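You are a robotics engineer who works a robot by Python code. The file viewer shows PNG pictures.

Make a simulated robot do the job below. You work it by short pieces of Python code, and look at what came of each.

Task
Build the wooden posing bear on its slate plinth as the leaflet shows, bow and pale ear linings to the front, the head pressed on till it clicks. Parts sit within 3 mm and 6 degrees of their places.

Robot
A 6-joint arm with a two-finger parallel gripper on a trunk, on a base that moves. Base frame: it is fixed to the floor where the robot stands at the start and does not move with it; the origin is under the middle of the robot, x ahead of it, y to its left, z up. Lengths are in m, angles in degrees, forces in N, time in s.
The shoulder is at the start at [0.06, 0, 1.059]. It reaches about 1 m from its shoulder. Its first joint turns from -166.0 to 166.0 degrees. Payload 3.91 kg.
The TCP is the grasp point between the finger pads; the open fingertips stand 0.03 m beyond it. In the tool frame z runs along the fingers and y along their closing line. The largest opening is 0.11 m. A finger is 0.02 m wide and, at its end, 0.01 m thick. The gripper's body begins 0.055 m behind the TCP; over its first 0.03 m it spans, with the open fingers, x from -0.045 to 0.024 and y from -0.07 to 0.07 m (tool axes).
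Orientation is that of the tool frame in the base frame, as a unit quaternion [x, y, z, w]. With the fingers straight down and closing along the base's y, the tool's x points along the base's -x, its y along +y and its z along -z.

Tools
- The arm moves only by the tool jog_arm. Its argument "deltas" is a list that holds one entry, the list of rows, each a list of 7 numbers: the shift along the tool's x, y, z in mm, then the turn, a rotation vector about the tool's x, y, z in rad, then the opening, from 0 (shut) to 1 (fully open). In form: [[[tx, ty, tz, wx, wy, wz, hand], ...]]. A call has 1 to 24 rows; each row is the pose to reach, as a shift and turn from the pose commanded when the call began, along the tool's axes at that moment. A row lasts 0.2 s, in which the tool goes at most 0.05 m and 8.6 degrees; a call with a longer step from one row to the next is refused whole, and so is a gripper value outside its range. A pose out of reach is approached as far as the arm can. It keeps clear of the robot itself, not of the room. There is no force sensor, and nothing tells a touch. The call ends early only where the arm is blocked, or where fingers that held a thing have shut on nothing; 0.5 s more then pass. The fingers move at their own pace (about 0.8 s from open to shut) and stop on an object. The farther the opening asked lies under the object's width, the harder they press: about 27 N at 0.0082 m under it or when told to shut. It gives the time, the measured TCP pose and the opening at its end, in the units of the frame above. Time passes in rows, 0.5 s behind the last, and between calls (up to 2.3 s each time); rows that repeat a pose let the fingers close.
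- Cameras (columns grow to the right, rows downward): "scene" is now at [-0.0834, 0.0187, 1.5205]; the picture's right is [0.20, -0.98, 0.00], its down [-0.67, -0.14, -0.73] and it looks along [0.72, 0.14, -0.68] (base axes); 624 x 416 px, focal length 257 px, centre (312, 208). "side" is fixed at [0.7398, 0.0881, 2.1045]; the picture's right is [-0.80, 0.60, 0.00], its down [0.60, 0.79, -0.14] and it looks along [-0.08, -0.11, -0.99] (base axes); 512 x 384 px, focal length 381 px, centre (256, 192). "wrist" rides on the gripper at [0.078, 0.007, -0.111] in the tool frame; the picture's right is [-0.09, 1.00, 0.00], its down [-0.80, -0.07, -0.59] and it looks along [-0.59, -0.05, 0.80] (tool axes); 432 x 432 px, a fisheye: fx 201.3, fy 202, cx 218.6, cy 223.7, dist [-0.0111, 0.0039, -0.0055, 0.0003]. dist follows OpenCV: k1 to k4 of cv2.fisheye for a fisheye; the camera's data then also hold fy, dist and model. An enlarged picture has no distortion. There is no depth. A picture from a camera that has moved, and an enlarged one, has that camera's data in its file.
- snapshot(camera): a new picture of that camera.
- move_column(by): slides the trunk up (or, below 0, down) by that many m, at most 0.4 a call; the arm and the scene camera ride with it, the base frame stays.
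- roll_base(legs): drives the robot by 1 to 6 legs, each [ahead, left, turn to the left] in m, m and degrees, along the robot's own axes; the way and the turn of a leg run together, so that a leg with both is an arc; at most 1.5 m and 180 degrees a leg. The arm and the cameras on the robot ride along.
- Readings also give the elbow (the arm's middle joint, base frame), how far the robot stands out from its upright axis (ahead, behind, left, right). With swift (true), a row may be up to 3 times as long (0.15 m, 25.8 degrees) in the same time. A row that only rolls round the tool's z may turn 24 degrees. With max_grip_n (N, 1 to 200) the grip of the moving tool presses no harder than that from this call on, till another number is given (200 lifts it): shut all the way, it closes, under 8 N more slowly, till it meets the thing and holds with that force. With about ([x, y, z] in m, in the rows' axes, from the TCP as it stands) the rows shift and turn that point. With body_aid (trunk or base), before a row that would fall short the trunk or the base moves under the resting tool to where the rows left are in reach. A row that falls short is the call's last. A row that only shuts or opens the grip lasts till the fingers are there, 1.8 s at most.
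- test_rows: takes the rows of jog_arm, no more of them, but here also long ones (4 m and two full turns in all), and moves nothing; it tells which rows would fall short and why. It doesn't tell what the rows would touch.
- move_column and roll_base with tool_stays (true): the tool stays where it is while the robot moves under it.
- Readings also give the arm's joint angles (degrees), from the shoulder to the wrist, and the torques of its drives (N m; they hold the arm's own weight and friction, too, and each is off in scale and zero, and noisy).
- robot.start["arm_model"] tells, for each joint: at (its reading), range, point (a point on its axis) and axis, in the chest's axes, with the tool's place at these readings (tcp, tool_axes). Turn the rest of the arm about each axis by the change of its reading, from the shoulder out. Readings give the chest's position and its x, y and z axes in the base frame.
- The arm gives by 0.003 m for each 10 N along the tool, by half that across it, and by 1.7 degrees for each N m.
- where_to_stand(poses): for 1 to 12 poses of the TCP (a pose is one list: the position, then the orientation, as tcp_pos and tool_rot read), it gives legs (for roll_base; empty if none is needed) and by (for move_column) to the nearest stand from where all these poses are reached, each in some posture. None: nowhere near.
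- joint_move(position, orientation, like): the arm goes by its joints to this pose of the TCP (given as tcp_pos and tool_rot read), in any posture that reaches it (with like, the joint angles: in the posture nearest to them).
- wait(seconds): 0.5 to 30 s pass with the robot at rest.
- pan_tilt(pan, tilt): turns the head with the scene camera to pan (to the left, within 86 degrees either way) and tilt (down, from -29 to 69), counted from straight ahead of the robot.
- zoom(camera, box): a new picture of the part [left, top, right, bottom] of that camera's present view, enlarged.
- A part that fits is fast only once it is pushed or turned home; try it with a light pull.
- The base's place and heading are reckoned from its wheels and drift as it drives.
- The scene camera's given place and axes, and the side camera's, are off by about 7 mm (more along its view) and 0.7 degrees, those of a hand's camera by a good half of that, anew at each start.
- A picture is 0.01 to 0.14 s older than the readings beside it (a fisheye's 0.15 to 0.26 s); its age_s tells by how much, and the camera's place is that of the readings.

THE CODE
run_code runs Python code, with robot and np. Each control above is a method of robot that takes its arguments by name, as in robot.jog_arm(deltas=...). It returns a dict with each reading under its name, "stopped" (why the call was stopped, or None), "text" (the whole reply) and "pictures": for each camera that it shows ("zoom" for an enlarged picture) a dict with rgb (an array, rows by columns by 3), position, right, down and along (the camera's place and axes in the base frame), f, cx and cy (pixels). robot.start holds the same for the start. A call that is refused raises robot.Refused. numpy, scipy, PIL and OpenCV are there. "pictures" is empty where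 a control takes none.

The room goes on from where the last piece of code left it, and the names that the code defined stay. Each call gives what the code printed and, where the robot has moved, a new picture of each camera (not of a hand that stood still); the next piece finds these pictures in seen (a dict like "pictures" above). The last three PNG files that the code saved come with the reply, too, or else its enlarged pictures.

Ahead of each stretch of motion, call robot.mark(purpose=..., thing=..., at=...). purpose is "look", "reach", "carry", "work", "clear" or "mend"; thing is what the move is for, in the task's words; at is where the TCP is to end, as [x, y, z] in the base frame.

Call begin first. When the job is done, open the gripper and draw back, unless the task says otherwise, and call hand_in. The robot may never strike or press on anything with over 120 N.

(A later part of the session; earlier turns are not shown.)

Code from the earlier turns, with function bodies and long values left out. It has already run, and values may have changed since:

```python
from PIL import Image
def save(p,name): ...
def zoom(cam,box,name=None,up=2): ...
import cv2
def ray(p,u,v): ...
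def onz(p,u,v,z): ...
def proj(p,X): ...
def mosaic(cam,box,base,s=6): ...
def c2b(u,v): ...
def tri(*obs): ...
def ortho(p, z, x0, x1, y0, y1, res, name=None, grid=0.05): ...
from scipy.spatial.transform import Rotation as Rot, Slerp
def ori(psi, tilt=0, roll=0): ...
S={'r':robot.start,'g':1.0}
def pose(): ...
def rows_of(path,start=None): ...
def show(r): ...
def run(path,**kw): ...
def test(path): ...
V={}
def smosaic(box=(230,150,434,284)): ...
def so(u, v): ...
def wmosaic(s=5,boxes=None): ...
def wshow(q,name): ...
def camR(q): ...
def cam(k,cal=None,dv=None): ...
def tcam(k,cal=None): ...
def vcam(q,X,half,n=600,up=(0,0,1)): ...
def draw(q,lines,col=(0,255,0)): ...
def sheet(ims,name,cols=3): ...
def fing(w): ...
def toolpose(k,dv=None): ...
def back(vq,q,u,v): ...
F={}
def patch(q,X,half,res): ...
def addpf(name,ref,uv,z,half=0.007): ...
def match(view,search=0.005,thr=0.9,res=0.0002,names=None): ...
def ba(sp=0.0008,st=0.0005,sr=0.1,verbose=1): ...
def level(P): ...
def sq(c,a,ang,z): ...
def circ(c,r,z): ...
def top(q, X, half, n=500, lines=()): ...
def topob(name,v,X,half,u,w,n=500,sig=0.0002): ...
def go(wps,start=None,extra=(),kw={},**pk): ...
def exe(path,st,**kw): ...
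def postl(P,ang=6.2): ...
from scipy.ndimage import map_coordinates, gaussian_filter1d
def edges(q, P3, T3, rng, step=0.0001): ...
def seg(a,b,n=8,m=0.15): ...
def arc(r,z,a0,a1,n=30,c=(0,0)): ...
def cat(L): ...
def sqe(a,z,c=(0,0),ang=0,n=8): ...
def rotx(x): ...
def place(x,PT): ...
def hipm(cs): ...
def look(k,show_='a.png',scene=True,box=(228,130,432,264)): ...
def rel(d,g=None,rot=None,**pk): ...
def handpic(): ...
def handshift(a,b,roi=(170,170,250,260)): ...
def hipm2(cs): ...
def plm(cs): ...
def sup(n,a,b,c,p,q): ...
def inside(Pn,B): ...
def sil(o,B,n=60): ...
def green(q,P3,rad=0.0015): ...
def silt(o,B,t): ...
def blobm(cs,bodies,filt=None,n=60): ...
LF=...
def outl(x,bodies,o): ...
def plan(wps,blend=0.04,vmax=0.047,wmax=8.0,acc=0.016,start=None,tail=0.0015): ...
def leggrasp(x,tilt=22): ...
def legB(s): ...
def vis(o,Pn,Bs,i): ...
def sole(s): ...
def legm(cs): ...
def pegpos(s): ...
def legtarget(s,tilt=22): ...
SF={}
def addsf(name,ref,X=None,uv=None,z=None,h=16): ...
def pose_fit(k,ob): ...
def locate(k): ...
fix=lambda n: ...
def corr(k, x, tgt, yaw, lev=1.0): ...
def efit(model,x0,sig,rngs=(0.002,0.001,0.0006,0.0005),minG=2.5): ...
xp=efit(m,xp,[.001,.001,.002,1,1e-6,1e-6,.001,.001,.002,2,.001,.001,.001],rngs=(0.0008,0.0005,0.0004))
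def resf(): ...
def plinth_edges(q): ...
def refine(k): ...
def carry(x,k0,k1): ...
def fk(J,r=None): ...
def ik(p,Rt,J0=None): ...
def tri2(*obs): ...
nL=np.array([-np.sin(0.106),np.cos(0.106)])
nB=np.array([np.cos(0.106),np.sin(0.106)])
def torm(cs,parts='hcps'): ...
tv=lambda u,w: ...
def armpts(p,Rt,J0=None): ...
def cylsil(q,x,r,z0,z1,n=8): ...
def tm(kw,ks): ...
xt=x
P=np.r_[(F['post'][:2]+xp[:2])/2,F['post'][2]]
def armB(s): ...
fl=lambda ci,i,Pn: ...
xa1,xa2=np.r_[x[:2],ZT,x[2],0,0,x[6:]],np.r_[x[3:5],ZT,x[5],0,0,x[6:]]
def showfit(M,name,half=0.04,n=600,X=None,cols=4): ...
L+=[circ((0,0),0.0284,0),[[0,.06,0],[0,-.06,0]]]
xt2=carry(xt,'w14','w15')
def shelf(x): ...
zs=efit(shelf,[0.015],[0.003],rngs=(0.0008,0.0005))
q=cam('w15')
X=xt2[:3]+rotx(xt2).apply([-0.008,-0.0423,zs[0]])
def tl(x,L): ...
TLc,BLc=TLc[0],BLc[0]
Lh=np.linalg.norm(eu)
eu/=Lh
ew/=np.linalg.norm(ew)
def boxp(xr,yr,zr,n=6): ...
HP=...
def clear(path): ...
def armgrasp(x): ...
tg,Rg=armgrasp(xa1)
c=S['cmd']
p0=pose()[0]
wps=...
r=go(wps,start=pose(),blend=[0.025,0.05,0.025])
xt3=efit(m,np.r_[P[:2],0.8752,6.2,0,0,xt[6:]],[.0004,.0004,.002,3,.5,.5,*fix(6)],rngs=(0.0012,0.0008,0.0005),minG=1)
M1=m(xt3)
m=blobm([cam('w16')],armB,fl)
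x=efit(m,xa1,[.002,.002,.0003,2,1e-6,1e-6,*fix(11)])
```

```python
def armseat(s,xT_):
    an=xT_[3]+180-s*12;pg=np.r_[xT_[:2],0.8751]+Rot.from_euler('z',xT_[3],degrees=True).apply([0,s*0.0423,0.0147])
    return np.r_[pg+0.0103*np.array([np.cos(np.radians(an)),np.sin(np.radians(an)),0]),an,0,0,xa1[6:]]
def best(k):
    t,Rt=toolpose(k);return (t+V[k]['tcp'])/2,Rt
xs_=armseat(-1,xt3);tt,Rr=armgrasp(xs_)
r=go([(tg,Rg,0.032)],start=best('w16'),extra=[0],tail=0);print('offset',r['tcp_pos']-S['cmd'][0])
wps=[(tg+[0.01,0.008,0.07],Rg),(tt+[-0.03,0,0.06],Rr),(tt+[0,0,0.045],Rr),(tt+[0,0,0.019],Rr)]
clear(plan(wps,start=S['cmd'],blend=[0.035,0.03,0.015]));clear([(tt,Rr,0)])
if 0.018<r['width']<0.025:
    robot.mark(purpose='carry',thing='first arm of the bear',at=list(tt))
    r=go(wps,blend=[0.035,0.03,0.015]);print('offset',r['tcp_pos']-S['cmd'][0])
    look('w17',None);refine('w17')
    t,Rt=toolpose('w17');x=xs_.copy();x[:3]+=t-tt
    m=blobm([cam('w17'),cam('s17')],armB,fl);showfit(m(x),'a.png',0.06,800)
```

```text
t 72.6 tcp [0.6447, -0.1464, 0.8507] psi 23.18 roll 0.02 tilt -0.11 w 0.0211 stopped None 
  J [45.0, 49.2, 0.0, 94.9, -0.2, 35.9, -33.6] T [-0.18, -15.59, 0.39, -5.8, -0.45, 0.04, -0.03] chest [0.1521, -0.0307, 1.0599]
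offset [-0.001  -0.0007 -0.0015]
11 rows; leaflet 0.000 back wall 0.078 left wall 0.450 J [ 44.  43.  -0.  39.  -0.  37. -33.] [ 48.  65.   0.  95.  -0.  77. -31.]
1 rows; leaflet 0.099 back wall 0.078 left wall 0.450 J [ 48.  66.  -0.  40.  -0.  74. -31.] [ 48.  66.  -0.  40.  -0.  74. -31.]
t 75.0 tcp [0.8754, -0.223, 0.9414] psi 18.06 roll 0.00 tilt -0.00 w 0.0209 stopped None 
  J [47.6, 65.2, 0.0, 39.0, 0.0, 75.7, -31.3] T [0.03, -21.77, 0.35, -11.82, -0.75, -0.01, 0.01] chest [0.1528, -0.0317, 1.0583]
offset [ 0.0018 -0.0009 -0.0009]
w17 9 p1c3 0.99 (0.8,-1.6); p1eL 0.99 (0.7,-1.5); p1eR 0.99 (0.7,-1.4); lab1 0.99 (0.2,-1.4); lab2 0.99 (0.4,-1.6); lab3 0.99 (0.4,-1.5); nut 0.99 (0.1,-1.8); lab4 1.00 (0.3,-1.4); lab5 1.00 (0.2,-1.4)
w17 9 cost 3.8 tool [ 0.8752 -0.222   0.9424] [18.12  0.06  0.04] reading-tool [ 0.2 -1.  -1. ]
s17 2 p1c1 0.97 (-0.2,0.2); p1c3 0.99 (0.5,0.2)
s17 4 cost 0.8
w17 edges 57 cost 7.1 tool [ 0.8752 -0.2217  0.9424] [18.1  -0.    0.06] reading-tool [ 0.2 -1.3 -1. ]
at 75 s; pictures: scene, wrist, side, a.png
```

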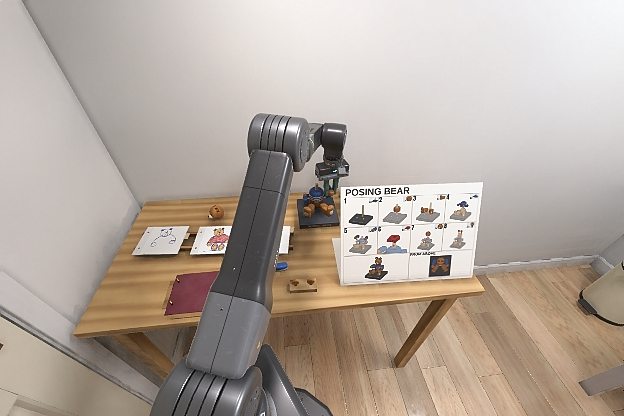

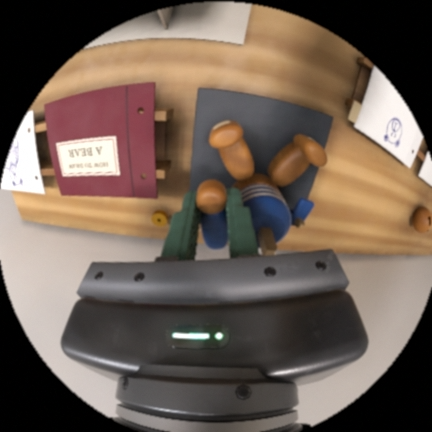

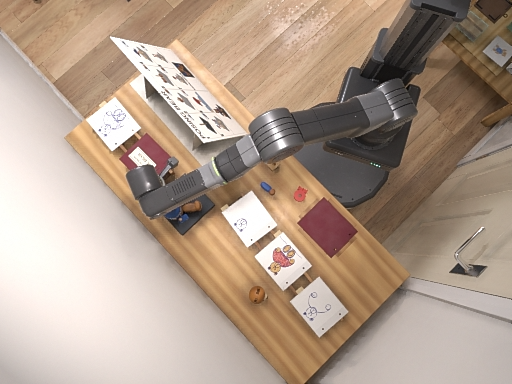

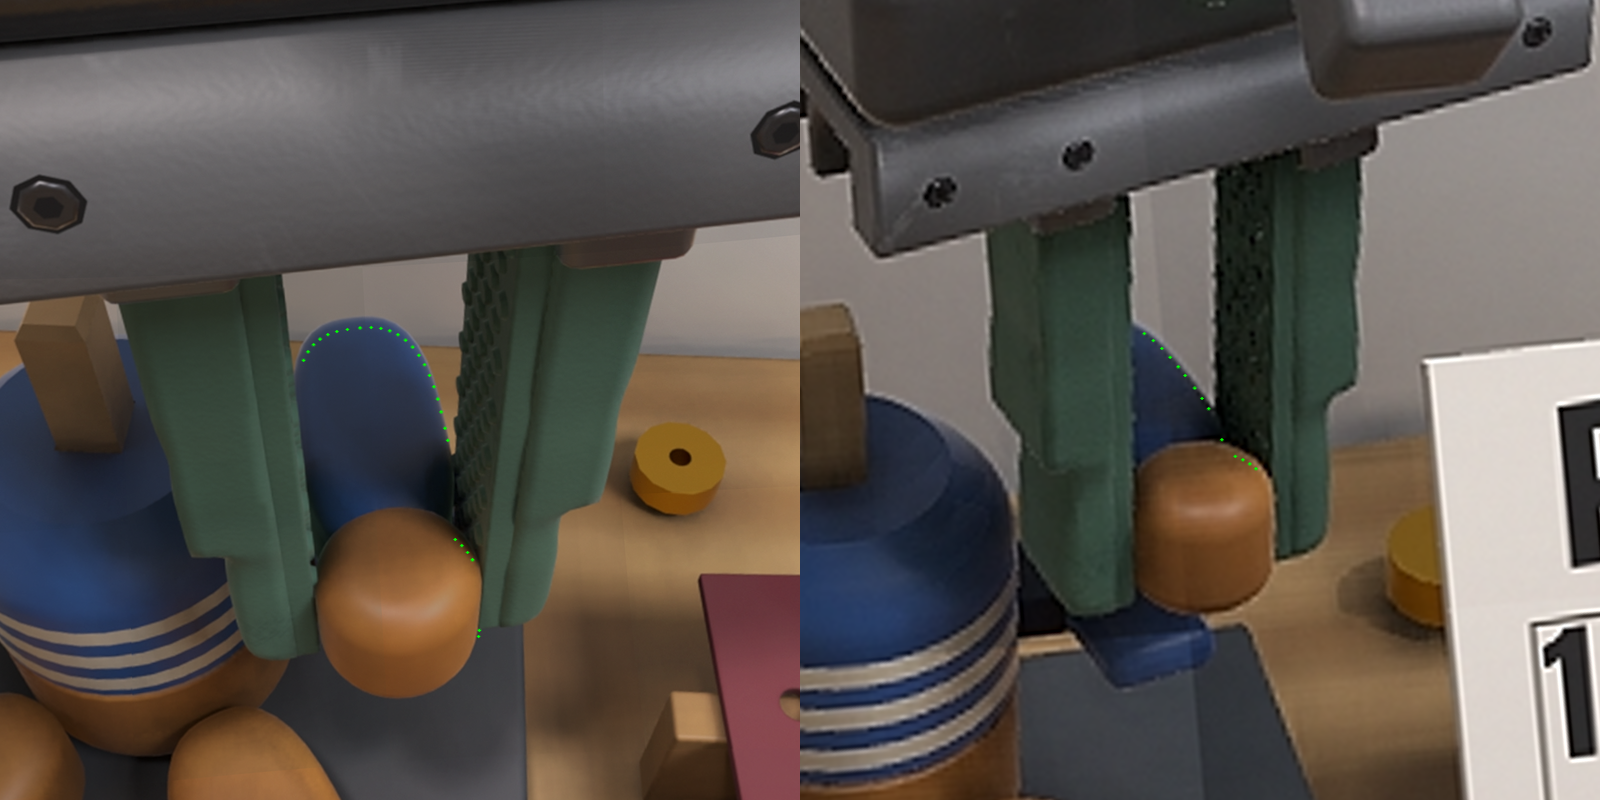

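```python
V['t17']=dict(zoom('side',[100,25,280,160]),cam='side');V['u17']=dict(zoom('scene',[320,172,500,292]),cam='scene')
sheet([cv2.resize(V['t17']['rgb'],(1024,768),interpolation=cv2.INTER_CUBIC)],'a.png');sheet([cv2.resize(V['u17']['rgb'],(1248,832),interpolation=cv2.INTER_CUBIC)],'b.png')
```

```text
at 75 s; pictures: a.png, b.png
```

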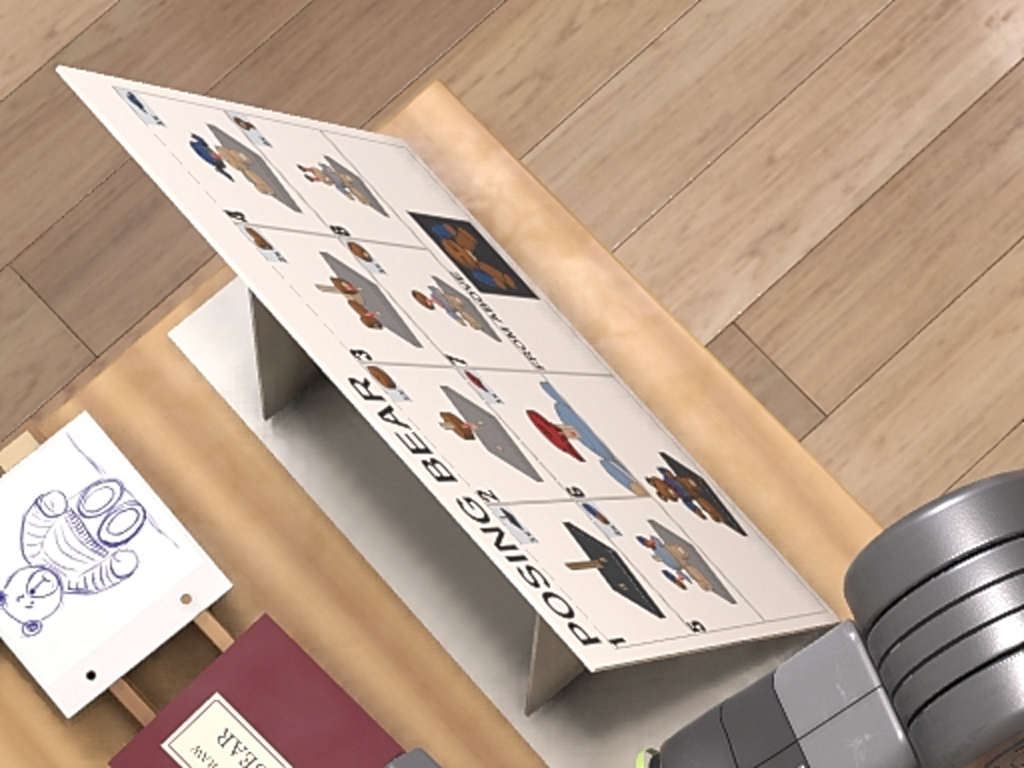

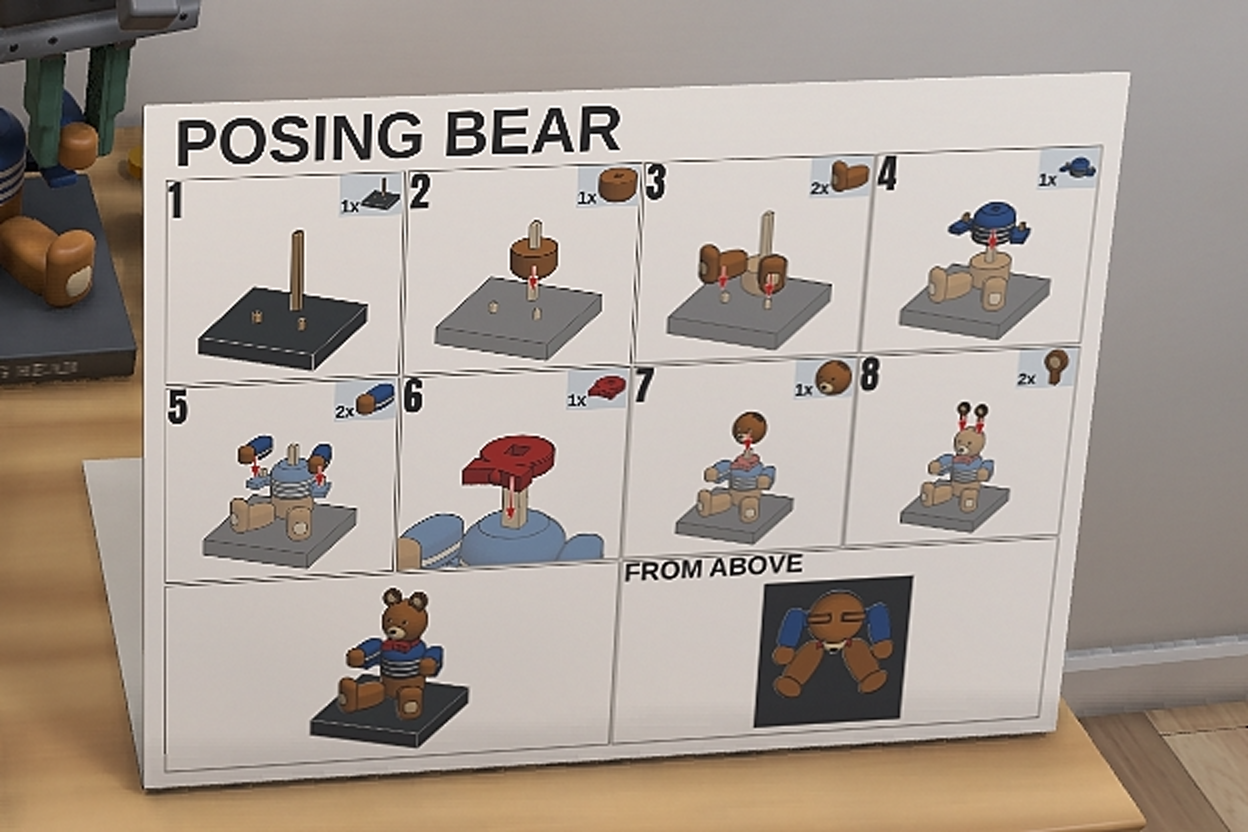

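```python
a,b=cam('t17'),cam('u17')
TLn=tri((a,590/2,670/2),(b,145/2,105/2))[0];BLn=tri((a,839/2,620/2),(b,147/2,790/2))[0];BRn=tri((a,405/2,141/2),(b,1056/2,731/2))[0]
BRo=onz(cam('side'),*so(1243,535),0.8224)
print('TL',TLn-TLc,'BL',BLn-BLc,'BR',BRn-BRo)
def cen(L,R_):
    e=(R_-L)[:2];e/=np.linalg.norm(e);return (L+R_)[:2]/2+0.08*np.array([-e[1],e[0]]),np.degrees(np.arctan2(e[1],e[0]))
c0,a0=cen(BLc,BRo);c1,a1=cen(BLn,BRn);print('centre moved',np.linalg.norm(c1-c0),'turned',a1-a0)
TLc,BLc=TLn,BLn;eu=TLc-BLc;Lh=np.linalg.norm(eu);eu/=Lh;ew=np.cross(eu,[0,0,1]);ew/=np.linalg.norm(ew)
for k in('lP','l5','lb'):SF.pop(k)
def clear(path,quiet=False):
    J=None;dl=9;bk=0;lf=0;Js=[];pp=[path[0]]
    for A,B in zip(path[:-1],path[1:]):
        sl=Slerp([0,1],Rot.concatenate([A[1],B[1]]));pp+=[(A[0]+(B[0]-A[0])*u,sl(u),0) for u in(1/3,2/3,1)]
    for p,Rt,g in pp:
        J=ik(p,Rt,J);Js.append(J);o,_,_=fk(J);W,a=o[5];e1=np.cross(a,[0,0,1]);e1/=np.linalg.norm(e1);e2=np.cross(a,e1);t=np.linspace(0,6.28,24)[:,None]
        f=o[4][1];e3=np.cross(f,a)
        Pn=np.vstack([W+s*a+r_*(np.cos(t)*e1+np.sin(t)*e2) for s,r_ in((0.096,0.034),(-0.039,0.039),(0,0.039),(-0.04,0.02),(-0.04,0.001))]+[W+0.066*a-s*f+0.045*(np.cos(t)*a+np.sin(t)*e3) for s in np.arange(0.03,0.36,0.03)]+[p+Rt.apply(HP)])
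        d=Pn-BLc;cl=np.outer(np.clip(d@eu,0,Lh),eu)+np.outer(np.clip(d@ew,0,0.42),ew);dl=min(dl,np.linalg.norm(d-cl,axis=1).min());bk=max(bk,(Pn[:,:2]@nB).max());lf=max(lf,(Pn[:,:2]@nL).max())
    if not quiet:print(len(path),'rows; leaflet %.3f back wall %.3f left wall %.3f'%(dl,0.987-bk,0.45-lf),'J',np.round(np.min(Js,0)),np.round(np.max(Js,0)))
    return min(dl,0.987-bk,0.45-lf)
def go(wps,start=None,extra=(),kw={},**pk):
    st=start or S.get('cmd') or pose()
    path=plan(wps,start=st,**pk) if wps else []
    if path:assert clear([(st[0],st[1],0)]+path,len(path)<8)>0.014,'too near'
    for g in extra:
        l=path[-1] if path else st;path.append((l[0],l[1],g/0.11))
    return exe(path,st,**kw)
locate('s17')
def green(q,P3,rad=0.0008):
    uv=proj(q,P3);k=q['f']/np.linalg.norm(P3.mean(0)-q['position'])*rad;bad=np.zeros(len(uv),int)
    for dx,dy in((0,0),(1,0),(-1,0),(0,1),(0,-1)):
        c=np.stack([map_coordinates(q['rgb'][...,j],[uv[:,1]+dy*k,uv[:,0]+dx*k],order=0,output=float) for j in range(3)],-1)
        bad+=(c[:,1]>c[:,0]*1.12)&(c[:,1]>c[:,2]*1.05)
    return bad>=5
def vis(o,Pn,Bs,i):
    m=np.ones(len(Pn),bool);d=o-Pn;d/=np.linalg.norm(d,axis=1,keepdims=True)
    G=Pn[:,None]+d[:,None]*np.linspace(-0.001,0.06,62)[None,:,None]
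    for j,B in enumerate(Bs):
        if j!=i:m&=inside(G,B).min(1)>1.03
    return m
# paw with its true bottom, from the views on the table
fl=lambda ci,i,Pn:(Pn[:,2]>0.008)|(i==1)
x=np.r_[xa1[:14],0.0095,4.5,0.0107]
for it in range(2):
    m=blobm([cam(v) for v in('side','w1','s2','w16','w14')],armB,fl);x=efit(m,x,[.0003,.0003,1e-6,.3,1e-6,1e-6,*fix(6),.0003,.0003,.001,1,.001],rngs=(0.0008,0.0005))
M1=m(x);xa1=x;xa2[6:]=x[6:];xs_=armseat(-1,xt3)
t,Rt=toolpose('w17');x=xs_.copy();x[:3]+=t-tt+[0.001,0,0.001]
for it in range(2):
    m=blobm([cam('w17'),cam('s17')],armB,fl);x=efit(m,x,[.002,.002,.002,2,.5,2,*fix(11)],rngs=(0.0012,0.0008,0.0005))
showfit(M1[2:4]+m(x),'a.png',0.035,420);xl=x
print('offset',(x[:3]-xs_[:3])*1000,x[3]-xs_[3],'in tool',Rt.inv().apply(x[:3]-t))
```

```text
TL [ 0.0376 -0.0197 -0.0004] BL [ 0.0345 -0.0067 -0.0001] BR [-0.0022 -0.0102  0.0027]
centre moved 0.022988000485566904 turned -5.092120141687644
s17 4 cost 0.8
fit [0.6605, -0.1393, -156.7741, 0.0259, 0.0111, 0.0096, 5.2183, 0.0109] sd [0.0, 0.0, 0.0744, 0.0001, 0.0, 0.0003] rms 0.52
fit [0.6605, -0.1393, -156.7807, 0.0258, 0.0111, 0.0095, 5.6133, 0.0109] sd [0.0, 0.0, 0.074, 0.0001, 0.0, 0.0003] rms 0.54
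fit [0.8921, -0.2163, 0.9096, 197.8455, 0.0022, 0.5941] sd [0.0001, 0.0001, 0.0001, 0.1349, 0.3796, 0.2628] rms 0.7
fit [0.8921, -0.2163, 0.9096, 197.8803, -0.0206, 0.6276] sd [0.0001, 0.0001, 0.0002, 0.1362, 0.3811, 0.263] rms 0.7
offset [ 3.1047  0.828  19.7891] 0.08026463631779279 in tool [-0.0178 -0.0001  0.0329]
at 75 s; pictures: a.png
```

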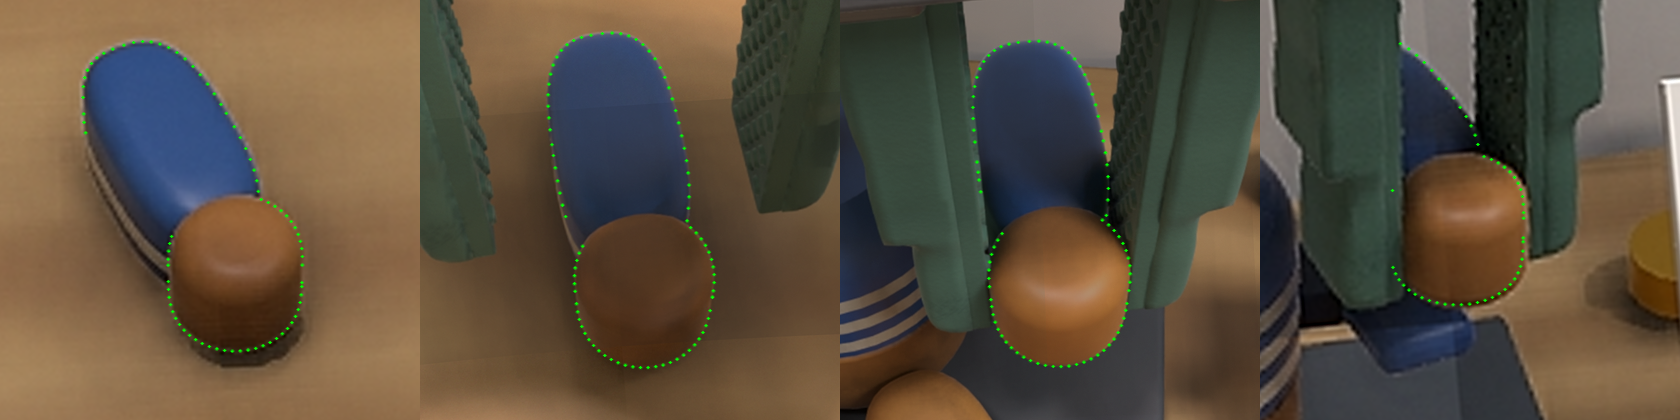

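```python
ts,Rs=corr('w17',xl,xs_[:3],xs_[3],0.6);print(ts)
r=go([(ts+[0,0,0.014],Rs)],start=toolpose('w17'),vmax=0.004,acc=0.004,tail=0.0007)
look('w18',None);refine('w18')
x=carry(xl,'w17','w18');print('by hand cam',(x[:3]-xs_[:3])*1000,x[3:6])
m=blobm([cam('w18'),cam('s18')],armB,fl);x=efit(m,x,[.002,.002,.002,2,.5,2,*fix(11)],rngs=(0.0008,0.0005));print('both',(x[:3]-xs_[:3])*1000);M1=m(x);xl=x
m=lambda y:[(cam(k),*place(np.r_[y[:3],xt3[3],0,0],cat([sqe(0.0047,0.026,(0,0.0423),-12,5),arc(0.0189,0.0399,100,220,12)]))) for k in('w18','s18')]
y=efit(m,xt3[:3],[.001,.001,.0005],rngs=(0.0008,0.0005),minG=1);print('torso shift',(y-xt3[:3])*1000);showfit(M1+m(y),'a.png',0.035,350)
```

```text
[ 0.8723 -0.2224  0.9228]
t 76.0 tcp [0.8722, -0.2238, 0.9364] psi 17.49 roll 0.43 tilt -0.51 w 0.0209 stopped None 
  J [47.7, 65.4, 0.0, 39.6, -0.1, 75.4, -30.9] T [0.35, -22.08, 0.05, -11.51, -0.75, -0.02, -0.09] chest [0.1528, -0.0317, 1.0583]
w18 9 p1c3 0.99 (0.5,-0.0); p1eL 0.98 (0.2,0.5); p1eR 0.99 (0.2,0.5); lab1 0.99 (0.9,-0.6); lab2 0.98 (1.1,-1.1); lab3 0.99 (1.0,-0.9); nut 0.99 (0.9,-0.6); lab4 1.00 (0.8,-0.6); lab5 1.00 (0.9,-0.6)
w18 9 cost 2.1 tool [ 0.8723 -0.2232  0.9355] [17.6   0.16 -0.44] reading-tool [-0.1 -0.6  0.9]
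s18 2 p1c1 0.97 (-0.3,0.2); p1c3 0.99 (0.4,0.3)
s18 4 cost 0.8
w18 edges 56 cost 5.1 tool [ 0.8723 -0.2231  0.9355] [17.59  0.14 -0.42] reading-tool [-0.1 -0.7  0.9]
by hand cam [-0.0404 -0.7511 12.7019] [197.3668  -0.1566   0.1476]
fit [0.8887, -0.218, 0.903, 197.3096, -0.0858, -0.2489] sd [0.0001, 0.0001, 0.0001, 0.1314, 0.384, 0.2464] rms 0.68
both [-0.3508 -0.8452 13.2046]
fit [0.8938, -0.1711, 0.8758] sd [0.0001, 0.0001, 0.0002] rms 0.56
torso shift [-0.7329  0.7478  0.6724]
at 76 s; pictures: scene, wrist, side, a.png
```

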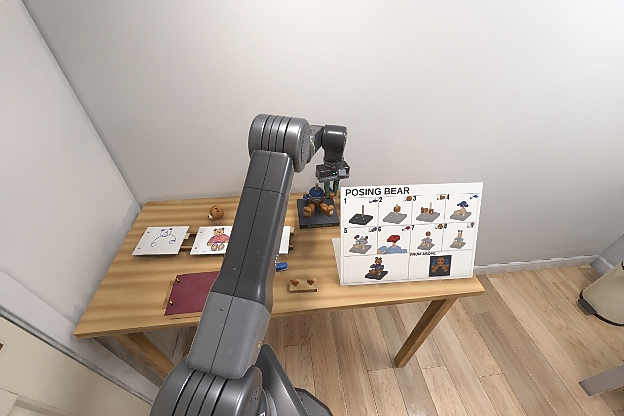

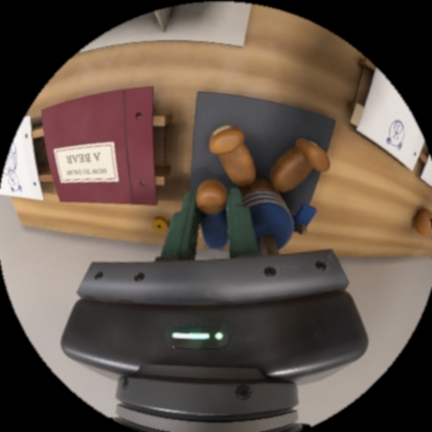

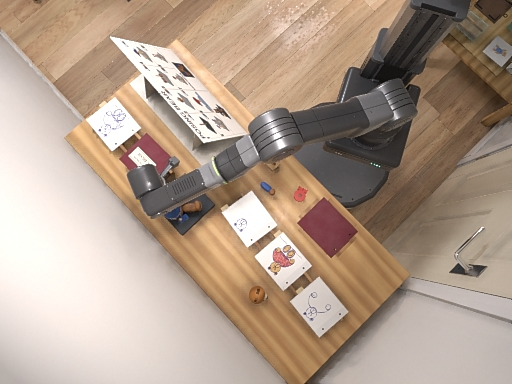

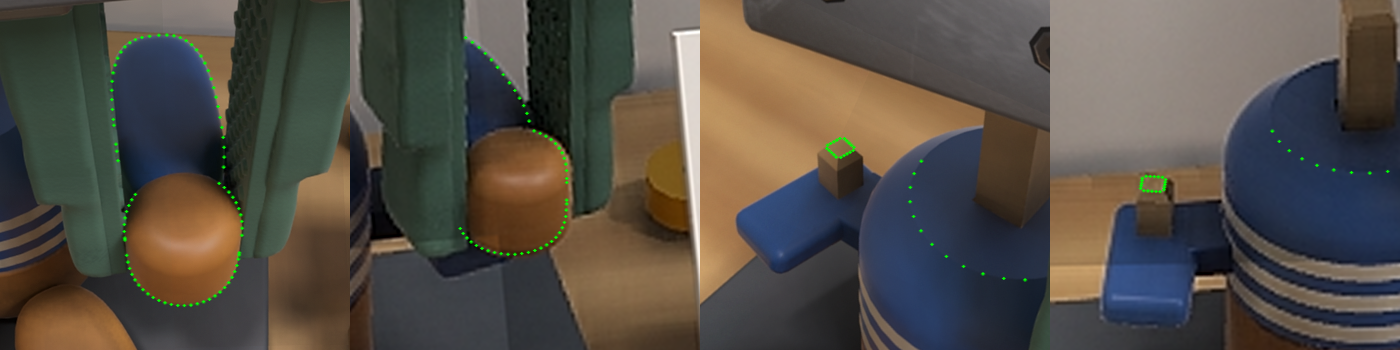

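```python
a=zoom('wrist',[160,160,260,260]);roi=(160,90,280,330);z0=S['r']['tcp_pos'][2];c=S['cmd'];Rn=Rot.from_euler('z',0.4,degrees=True)*c[1]
r=go([(c[0]+[-0.0002,0.0009,-0.001],Rn),(c[0]+[-0.0002,0.0009,-0.0075],Rn)],vmax=0.003,acc=0.003,blend=0.0005)
sh=handshift(a,zoom('wrist',[160,160,260,260]),roi);print(sh,z0-r['tcp_pos'][2])
if z0-r['tcp_pos'][2]>0.0055 and abs(sh[1])<3:
    r=rel([0,0,-0.006],vmax=0.004,acc=0.004);print(handshift(a,zoom('wrist',[160,160,260,260]),roi),z0-r['tcp_pos'][2])
p=zoom('scene',[275,160,379,229]);sheet([p['rgb'],a['rgb'],zoom('wrist',[160,160,260,260])['rgb']],'a.png')
```

```text
t 77.1 tcp [0.8704, -0.2241, 0.9326] psi 18.06 roll -0.42 tilt -0.30 w 0.0208 stopped None 
  J [47.6, 65.4, 0.0, 40.2, -0.5, 74.3, -31.1] T [-1.8, -17.23, 0.2, -8.29, -0.16, -0.19, -0.03] chest [0.152, -0.0325, 1.0592]
(0, 0, 1.0) 0.0038000000000000256
at 77 s; pictures: scene, wrist, side, a.png
```

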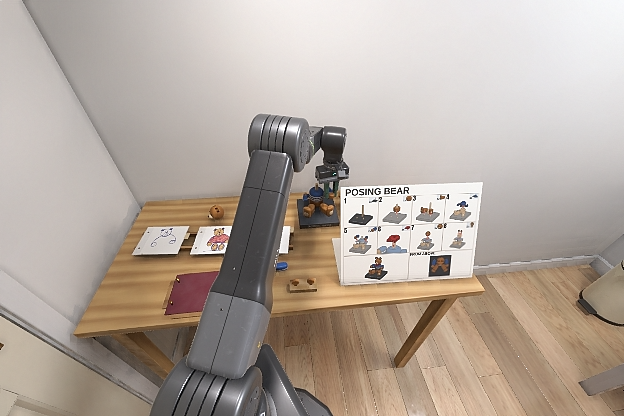

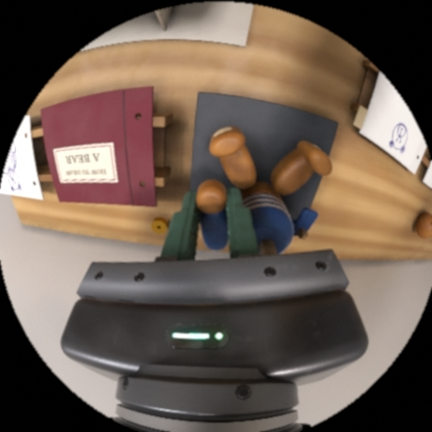

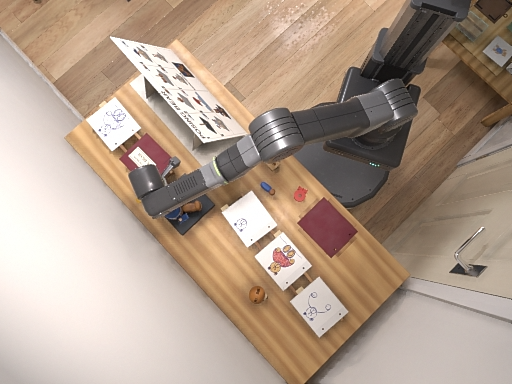

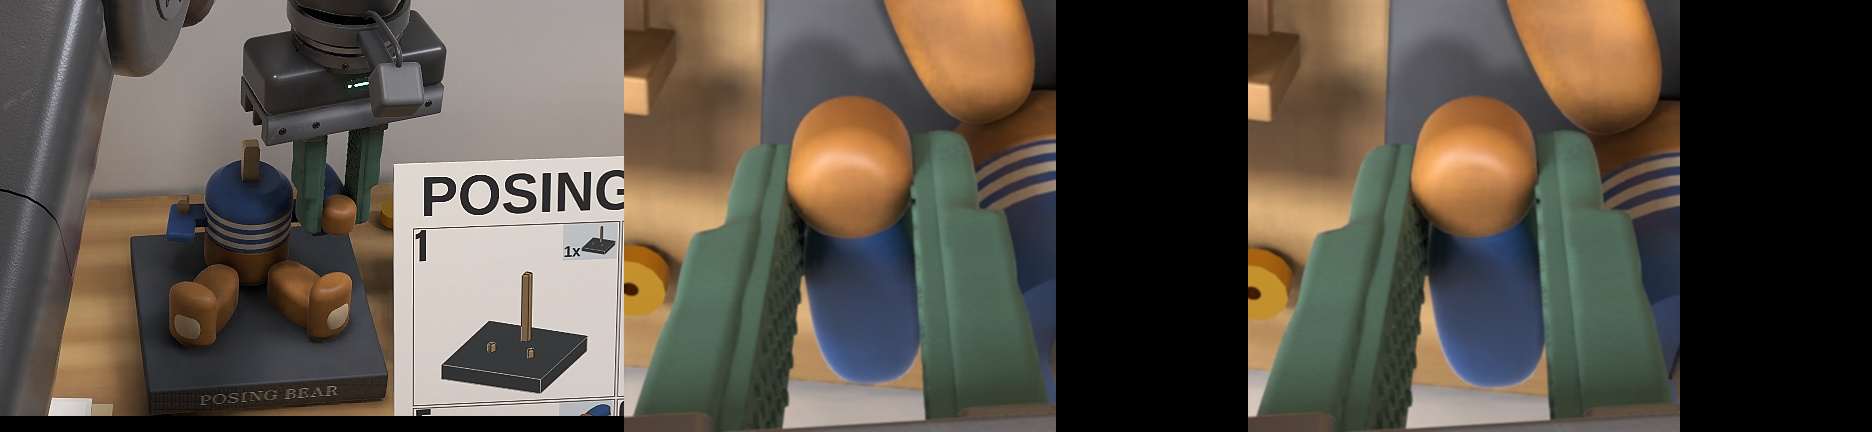

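```python
look('w19',None);refine('w19')
x=carry(xl,'w18','w19');print('by hand cam',(x[:3]-xs_[:3])*1000,x[3:6])
m=blobm([cam('w19'),cam('s19')],armB,fl);x=efit(m,x,[.002,.002,.002,2,.5,2,*fix(11)],rngs=(0.0008,0.0005));print('both',(x[:3]-xs_[:3])*1000);M1=m(x);xl2=x
for ks in(('w18','s18'),('w19','s19')):
    m=lambda y:[(cam(k),*place(y,cat([sqe(0.0047,0.026,(0,0.0423),-12,5),arc(0.0189,0.0399,100,220,12)]))) for k in ks]
    y=efit(m,xt3[:6],[.001,.001,.0005,2,1,1],rngs=(0.001,0.0008,0.0005),minG=1);print('torso shift',(y[:3]-xt3[:3])*1000,'left peg',tl(y,[0,0.0423,0.026]),'right peg',tl(y,[0,-0.0423,0.026]))
print('socket',tl(xl,[-0.0103,0,0]),tl(xl2,[-0.0103,0,0]))
t,Rt=toolpose('w19')
for pt in([-0.01,0.0105+0.0095,0.03],[-0.01,0.0105+0.014,0.005]):X=t+Rt.apply(pt);print(X,np.linalg.norm(X[:2]-xt3[:2]))
sheet([vcam(cam(k),[0.885,-0.2,0.905],0.035,700)['rgb'] for k in('w19','s19')],'a.png')
```

```text
w19 8 p1c3 0.99 (-1.6,-2.0); p1eR 0.99 (-1.8,-1.6); lab1 0.99 (-1.7,-1.6); lab2 0.98 (-1.3,-1.8); lab3 0.99 (-1.3,-1.8); nut 0.99 (-2.1,-1.9); lab4 1.00 (-1.5,-1.7); lab5 1.00 (-1.7,-1.6)
w19 8 cost 4.0 tool [ 0.8708 -0.2232  0.9321] [18.03 -0.41 -0.06] reading-tool [-0.4 -0.9  0.5]
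s19 2 p1c1 0.97 (-0.3,0.2); p1c3 0.99 (0.4,0.3)
s19 4 cost 0.7
w19 edges 56 cost 7.0 tool [ 0.8708 -0.2229  0.9322] [18.   -0.47 -0.05] reading-tool [-0.4 -1.2  0.4]
by hand cam [-1.5275 -0.8311  9.9845] [197.7172   0.5161   0.1235]
fit [0.8873, -0.218, 0.901, 197.5841, 0.6147, 1.1316] sd [0.0001, 0.0001, 0.0001, 0.132, 0.3789, 0.2244] rms 0.57
both [-1.6888 -0.8689 11.2103]
fit [0.8937, -0.1712, 0.8758, 5.8403, -0.1248, 0.1813] sd [0.0005, 0.0002, 0.0002, 0.3631, 0.2252, 0.664] rms 0.5
torso shift [-0.8529  0.6885  0.7112] left peg [ 0.8895 -0.129   0.9017] right peg [ 0.8981 -0.2132  0.9019]
fit [0.8937, -0.1712, 0.8761, 6.4748, 1.0199, 0.2092] sd [0.0006, 0.0002, 0.0002, 0.3976, 0.2366, 0.6689] rms 0.57
torso shift [-0.8186  0.6707  1.007 ] left peg [ 0.8891 -0.1296  0.9028] right peg [ 0.8986 -0.2137  0.9013]
socket [ 0.8985 -0.2149  0.903 ] [ 0.8971 -0.2149  0.9012]
[ 0.8742 -0.2011  0.902 ] 0.035590405512273944
[ 0.8728 -0.1966  0.9269] 0.032943758094535716
at 77 s; pictures: a.png
```

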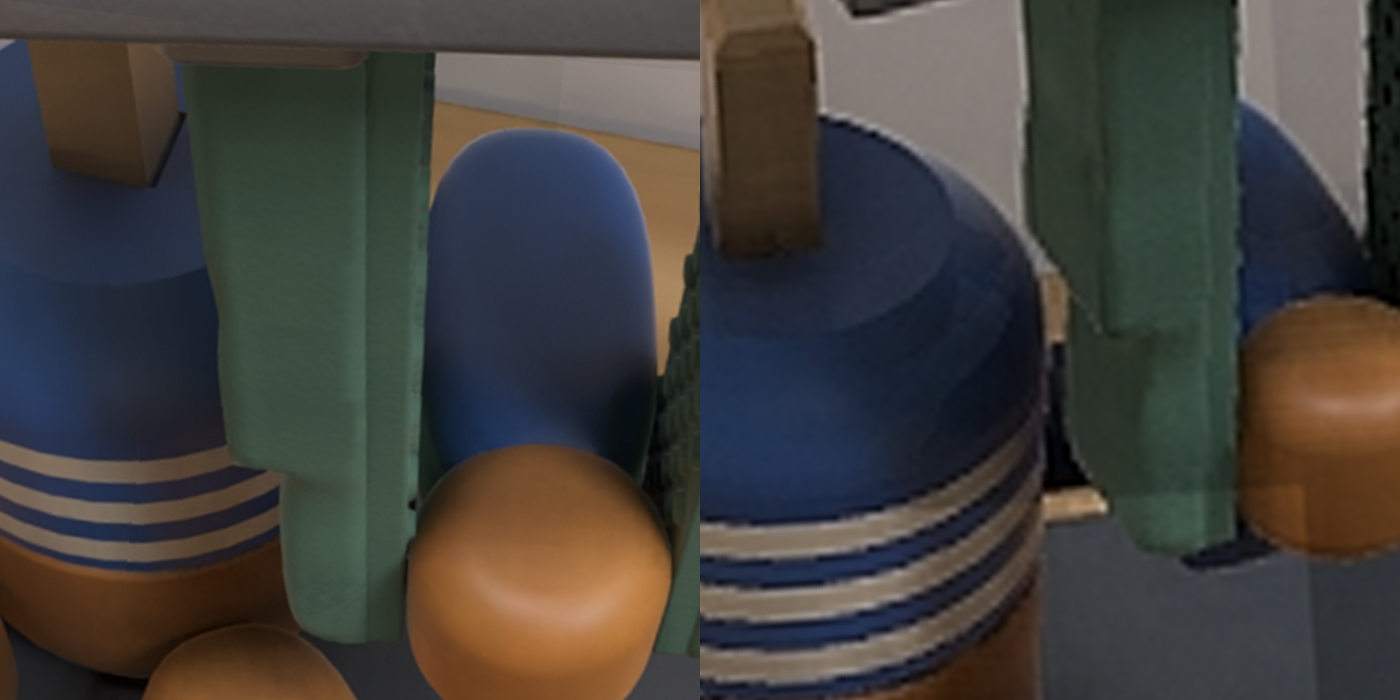

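```python
c=S['cmd'];Rn=Rot.from_rotvec(np.radians(0.5)*np.array([np.cos(0.31),np.sin(0.31),0]))*Rot.from_rotvec(np.radians(0.5)*np.array([-np.sin(0.31),np.cos(0.31),0]))*c[1]
g=S['g'];d=np.array([0.0013,0.001,0])
r=exe([(c[0]+0.3*d+[0,0,0.003],c[1],g),(c[0]+d+[0,0,0.0032],Rn,g),(c[0]+d+[0,0,0.002],Rn,g),(c[0]+d,Rn,g)],c)
sh=handshift(a,zoom('wrist',[160,160,260,260]),roi);print(sh,z0-r['tcp_pos'][2])
if z0-r['tcp_pos'][2]>0.0058 and abs(sh[1])<4:
    r=rel([0,0,-0.006],vmax=0.004,acc=0.004);print(handshift(a,zoom('wrist',[160,160,260,260]),roi),z0-r['tcp_pos'][2])
p=zoom('scene',[275,160,379,229]);sheet([p['rgb'],zoom('wrist',[160,160,260,260])['rgb']],'a.png')
```

```text
t 78.2 tcp [0.8731, -0.2219, 0.9287] psi 18.06 roll 0.39 tilt -0.98 w 0.0211 stopped None 
  J [47.5, 66.1, 0.0, 39.2, -0.2, 75.4, -31.1] T [-2.34, -21.19, 0.29, -11.38, -0.47, 0.12, 0.01] chest [0.1521, -0.0314, 1.06]
(0, 0, 0.99) 0.00770000000000004
t 79.1 tcp [0.8716, -0.2224, 0.9234] psi 18.07 roll 0.35 tilt -0.76 w 0.0211 stopped None 
  J [47.5, 66.5, 0.0, 39.5, -0.2, 74.8, -31.2] T [0.28, -21.7, 0.31, -10.18, -0.57, 0.15, -0.09] chest [0.1521, -0.0313, 1.06]
(0, 0, 0.99) 0.013000000000000012
at 79 s; pictures: scene, wrist, side, a.png
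```

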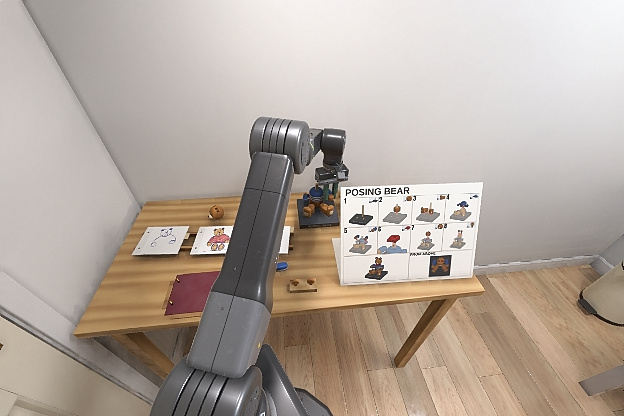

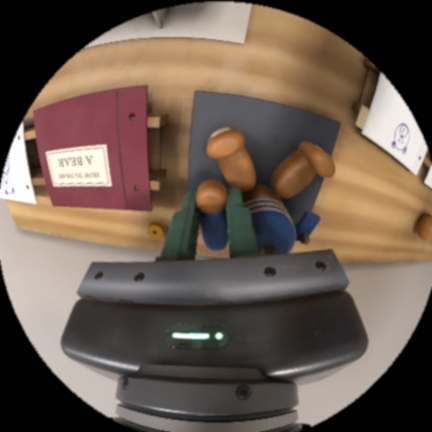

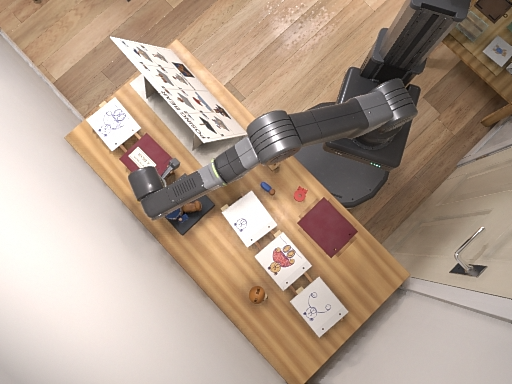

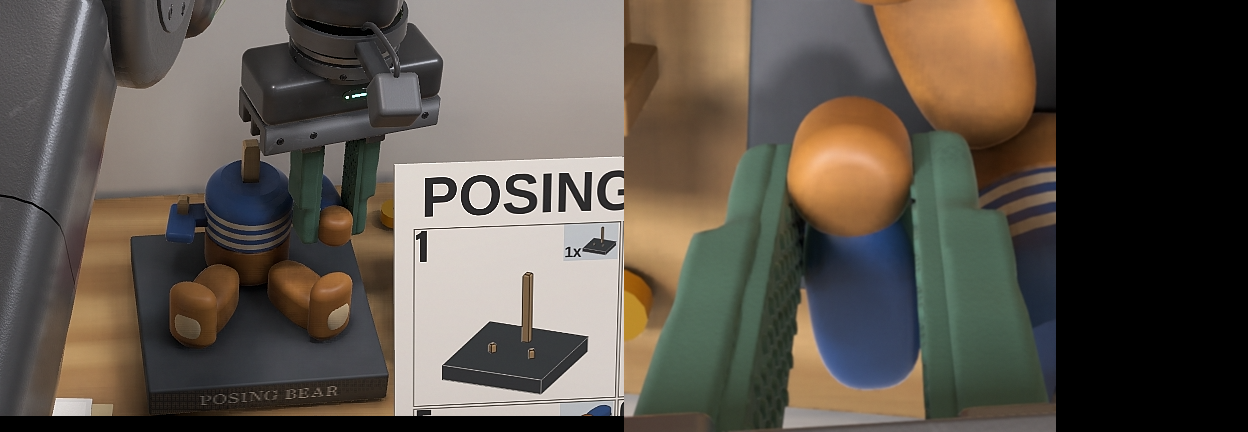

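```python
c=S['cmd'];tg,Rg=armgrasp(xa2);tg=tg+rotx(xa2).apply([0.0007,0,0])
robot.mark(purpose='clear',thing='first arm of the bear',at=list(c[0]+[-0.004,-0.002,0.06]))
r=exe([(c[0],c[1],0.0275/0.11)],c);print('offset',r['tcp_pos']-S['cmd'][0])
robot.mark(purpose='reach',thing='second arm of the bear',at=list(tg))
p0=pose()[0]
r=go([(p0+[-0.004,-0.0013,0.06],c[1],0.028),([0.77,-0.10,0.975],ori(-20),0.036),(tg+[0,0,0.075],Rg,0.036),(tg+[0,0,0.026],Rg,0.036)],start=pose(),blend=[0.025,0.06,0.025]);print('offset',r['tcp_pos']-S['cmd'][0])
look('w20',None);V['t20']=dict(zoom('side',[135,175,220,239]),cam='side')
m=lambda y:[(cam(k),*place(y,cat([sqe(0.0047,0.026,(0,0.0423),-12,5),arc(0.0189,0.0399,0,350,36)]))) for k in('t20','s20')]
xt4=efit(m,xt3[:6],[.001,.001,.0005,2,.3,.3],rngs=(0.001,0.0008,0.0005),minG=1);M1=m(xt4);print('left peg',tl(xt4,[0,0.0423,0.026]))
m=blobm([cam('t20'),cam('s20')],armB,fl);x=efit(m,xs_,[.002,.002,.002,3,.5,2,*fix(11)]);print('arm 1 off',(x[:3]-xs_[:3])*1000);M2=m(x)
m=blobm([cam('w20')],armB,fl);x=efit(m,xa2,[.002,.002,.0003,2,1e-6,1e-6,*fix(11)]);xa2b=x
showfit([(M1[i][0],*cat([M1[i][1:],M2[i][1:]])) for i in(0,1)]+m(x),'a.png',0.06,500)
```

```text
t 80.1 tcp [0.8715, -0.2209, 0.9233] psi 18.07 roll 0.37 tilt -0.87 w 0.0281 stopped None 
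  J [47.5, 66.5, 0.0, 39.5, -0.1, 74.8, -31.2] T [0.01, -21.66, 0.19, -11.73, -0.72, 0.1, -0.02] chest [0.1521, -0.0312, 1.06]
offset [-0.0019 -0.0004  0.    ]
19 rows; leaflet 0.044 back wall 0.077 left wall 0.432 J [ 31.  35.  -0.  39.  -0.  32. -32.] [ 48.  66.   0. 107.   0.  78.  82.]
t 84.0 tcp [0.5979, -0.0375, 0.8768] psi -77.25 roll -0.07 tilt -0.09 w 0.0358 stopped None 
  J [30.9, 41.5, 0.0, 106.7, 0.3, 31.8, 80.5] T [0.48, -13.44, 0.34, -5.27, -0.39, -0.02, -0.06] chest [0.1514, -0.0305, 1.0593]
offset [-0.0014 -0.0011 -0.0014]
w20 6 p1c2 0.91 (-0.4,0.3); p1c3 0.98 (0.1,-0.4); p1nose 0.99 (-0.2,-0.2); p1eL 0.99 (-0.2,-0.1); p1eR 0.99 (-0.2,-0.1); bk1 0.97 (-1.5,-1.4)
w20 6 cost 6.4 tool [ 0.5989 -0.0372  0.8774] [-77.15   0.27  -0.25] reading-tool [-1.  -0.3 -0.6]
s20 4 p1c1 0.93 (0.2,0.4); p1c2 0.93 (0.3,0.7); p1c3 0.99 (0.6,0.2); p2c3 0.91 (1.2,0.5)
s20 8 cost 1.3
fit [0.8945, -0.1717, 0.8755, 5.8464, -0.4539, -0.0093] sd [0.0002, 0.0001, 0.0001, 0.2085, 0.2094, 0.2489] rms 0.29
left peg [ 0.8901 -0.1294  0.9012]
fit [0.8896, -0.2162, 0.8907, 197.5112, -0.0524, 0.0189] sd [0.0001, 0.0001, 0.0001, 0.1952, 0.4314, 0.3158] rms 0.27
arm 1 off [0.5969 0.9087 0.8545]
fit [0.6027, -0.0526, 0.8186, 102.4158] sd [0.0, 0.0001, 0.0002, 0.1064] rms 0.41
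at 84 s; pictures: scene, wrist, side, a.png
```

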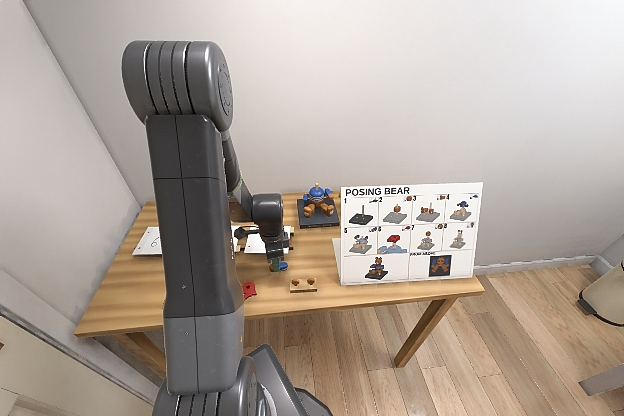

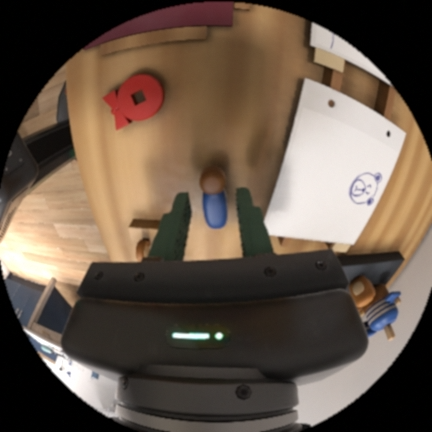

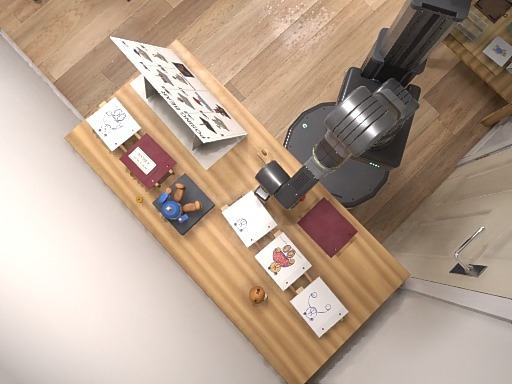

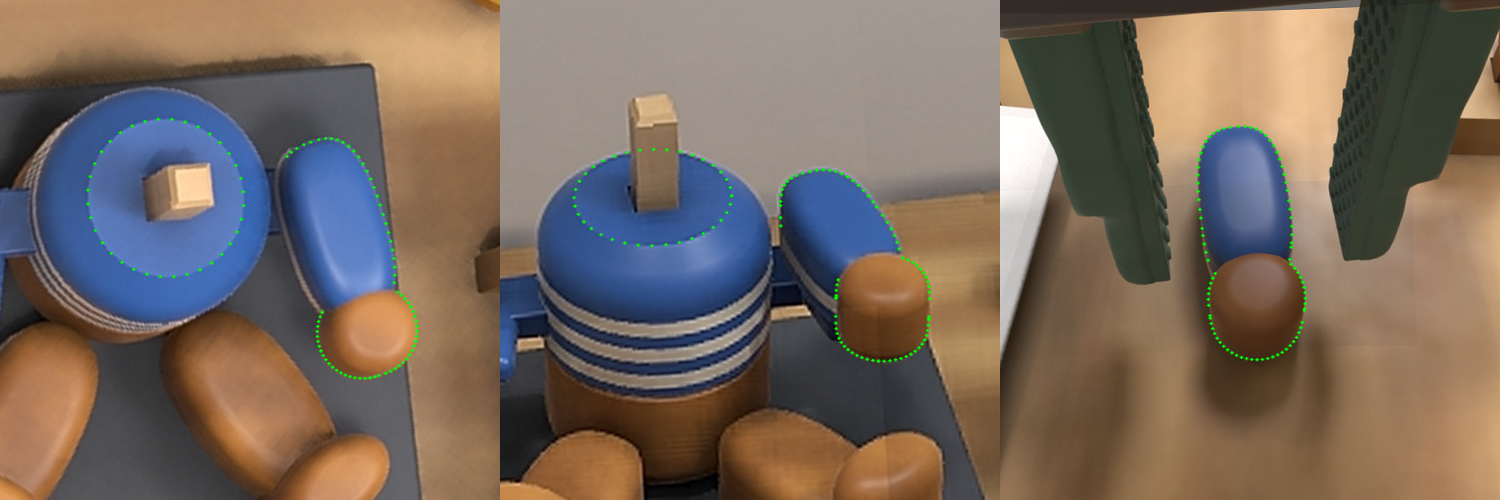

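```python
def armseat(s,xT_):
    an=xT_[3]+180-s*12;pg=np.r_[xT_[:2],0.8757]+Rot.from_euler('z',xT_[3],degrees=True).apply([0,s*0.0423,0.0147])
    return np.r_[pg+0.0099*np.array([np.cos(np.radians(an)),np.sin(np.radians(an)),0]),an,0,0,xa1[6:]]
xs_=armseat(1,np.r_[0.8942,-0.1715,0,5.85]);tt,Rr=armgrasp(xs_);tt=tt+rotx(xs_).apply([0.0012,0,0])
r=go([(tg+[0,0,0.0005],Rg,0.032)],start=best('w20'),extra=[0],tail=0);print('offset',r['tcp_pos']-S['cmd'][0])
if 0.018<r['width']<0.025:
    robot.mark(purpose='carry',thing='second arm of the bear',at=list(tt))
    r=go([(tg+[0.005,0,0.075],Rg),(tt+[-0.06,0.015,0.055],Rr),(tt+[0,0,0.045],Rr),(tt+[0,0,0.018],Rr)],blend=[0.035,0.03,0.015]);print('offset',r['tcp_pos']-S['cmd'][0])
    look('w21',None);refine('w21')
    t,Rt=toolpose('w21');x=xs_.copy();x[:3]+=t-tt
    for it in range(2):
        m=blobm([cam('w21'),cam('s21')],armB,fl);x=efit(m,x,[.002,.002,.002,2,.5,2,*fix(11)],rngs=(0.0015,0.0008,0.0005))
    xl=x;M1=m(x);print('offset',(x[:3]-xs_[:3])*1000,x[3]-xs_[3],'in tool',Rt.inv().apply(x[:3]-t))
    m=lambda y:[(cam(k),*place(np.r_[y,5.85,0,0],arc(0.0189,0.0399,140,270,16))) for k in('w21','s21')]
    y=efit(m,[0.8942,-0.1715,0.8757],[.001,.001,.0003],rngs=(0.0008,0.0005),minG=1);showfit(M1+m(y),'a.png',0.04,400)
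```

```text
t 85.4 tcp [0.5997, -0.0358, 0.8543] psi -77.66 roll -0.36 tilt 0.29 w 0.0212 stopped None 
  J [30.6, 44.9, 0.0, 106.6, -0.6, 28.8, 82.1] T [-0.06, -13.68, 0.41, -4.05, -0.43, -0.02, -0.01] chest [0.1514, -0.0305, 1.0593]
offset [0.0004 0.0006 0.0016]
17 rows; leaflet 0.085 back wall 0.090 left wall 0.432 J [31. 36. -0. 49. -0. 28.  1.] [ 40.  60.   0. 107.  -0.  72.  81.]
t 88.9 tcp [0.8633, -0.1277, 0.9414] psi -6.42 roll -0.25 tilt -0.33 w 0.0212 stopped None 
  J [39.9, 60.4, 0.0, 49.1, -0.3, 70.8, 0.9] T [0.14, -20.52, 0.34, -11.59, -0.82, 0.11, 0.01] chest [0.1523, -0.0316, 1.0589]
offset [ 0.0006 -0.0012 -0.0005]
w21 9 p1c3 0.98 (-0.4,0.1); p1nose 0.96 (-0.6,0.6); p1eL 0.96 (-0.5,0.7); p1eR 0.96 (-0.5,0.6); lab1 0.98 (0.2,-1.4); lab2 0.98 (0.3,-2.0); lab3 0.98 (0.3,-1.9); lab4 0.99 (0.1,-1.3); lab5 1.00 (0.3,-1.4)
w21 9 cost 5.9 tool [ 0.864  -0.1291  0.9422] [-6.39 -0.26 -0.21] reading-tool [-0.7  1.4 -0.8]
s21 5 p1c1 0.94 (-0.2,0.3); p1c3 0.99 (0.4,0.4); p1nose 0.98 (0.1,0.5); p1eL 0.96 (0.2,0.5); p1eR 0.99 (0.1,0.5)
s21 9 cost 1.6
w21 edges 63 cost 9.8 tool [ 0.8642 -0.1295  0.9423] [-6.39 -0.16 -0.24] reading-tool [-0.9  1.8 -0.9]
fit [0.8806, -0.1313, 0.9077, 173.8753, -0.048, -0.3157] sd [0.0001, 0.0001, 0.0002, 0.1253, 0.3817, 0.2707] rms 0.75
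fit [0.8806, -0.1313, 0.9077, 173.8439, -0.0529, -0.3507] sd [0.0001, 0.0001, 0.0002, 0.1254, 0.3777, 0.2602] rms 0.74
offset [ 0.5152 -2.9898 17.2985] -0.00613079984358933 in tool [-0.0166  0.0001  0.0346]
fit [0.894, -0.1716, 0.8758] sd [0.0002, 0.0001, 0.0002] rms 0.2
at 89 s; pictures: scene, wrist, side, a.png
```

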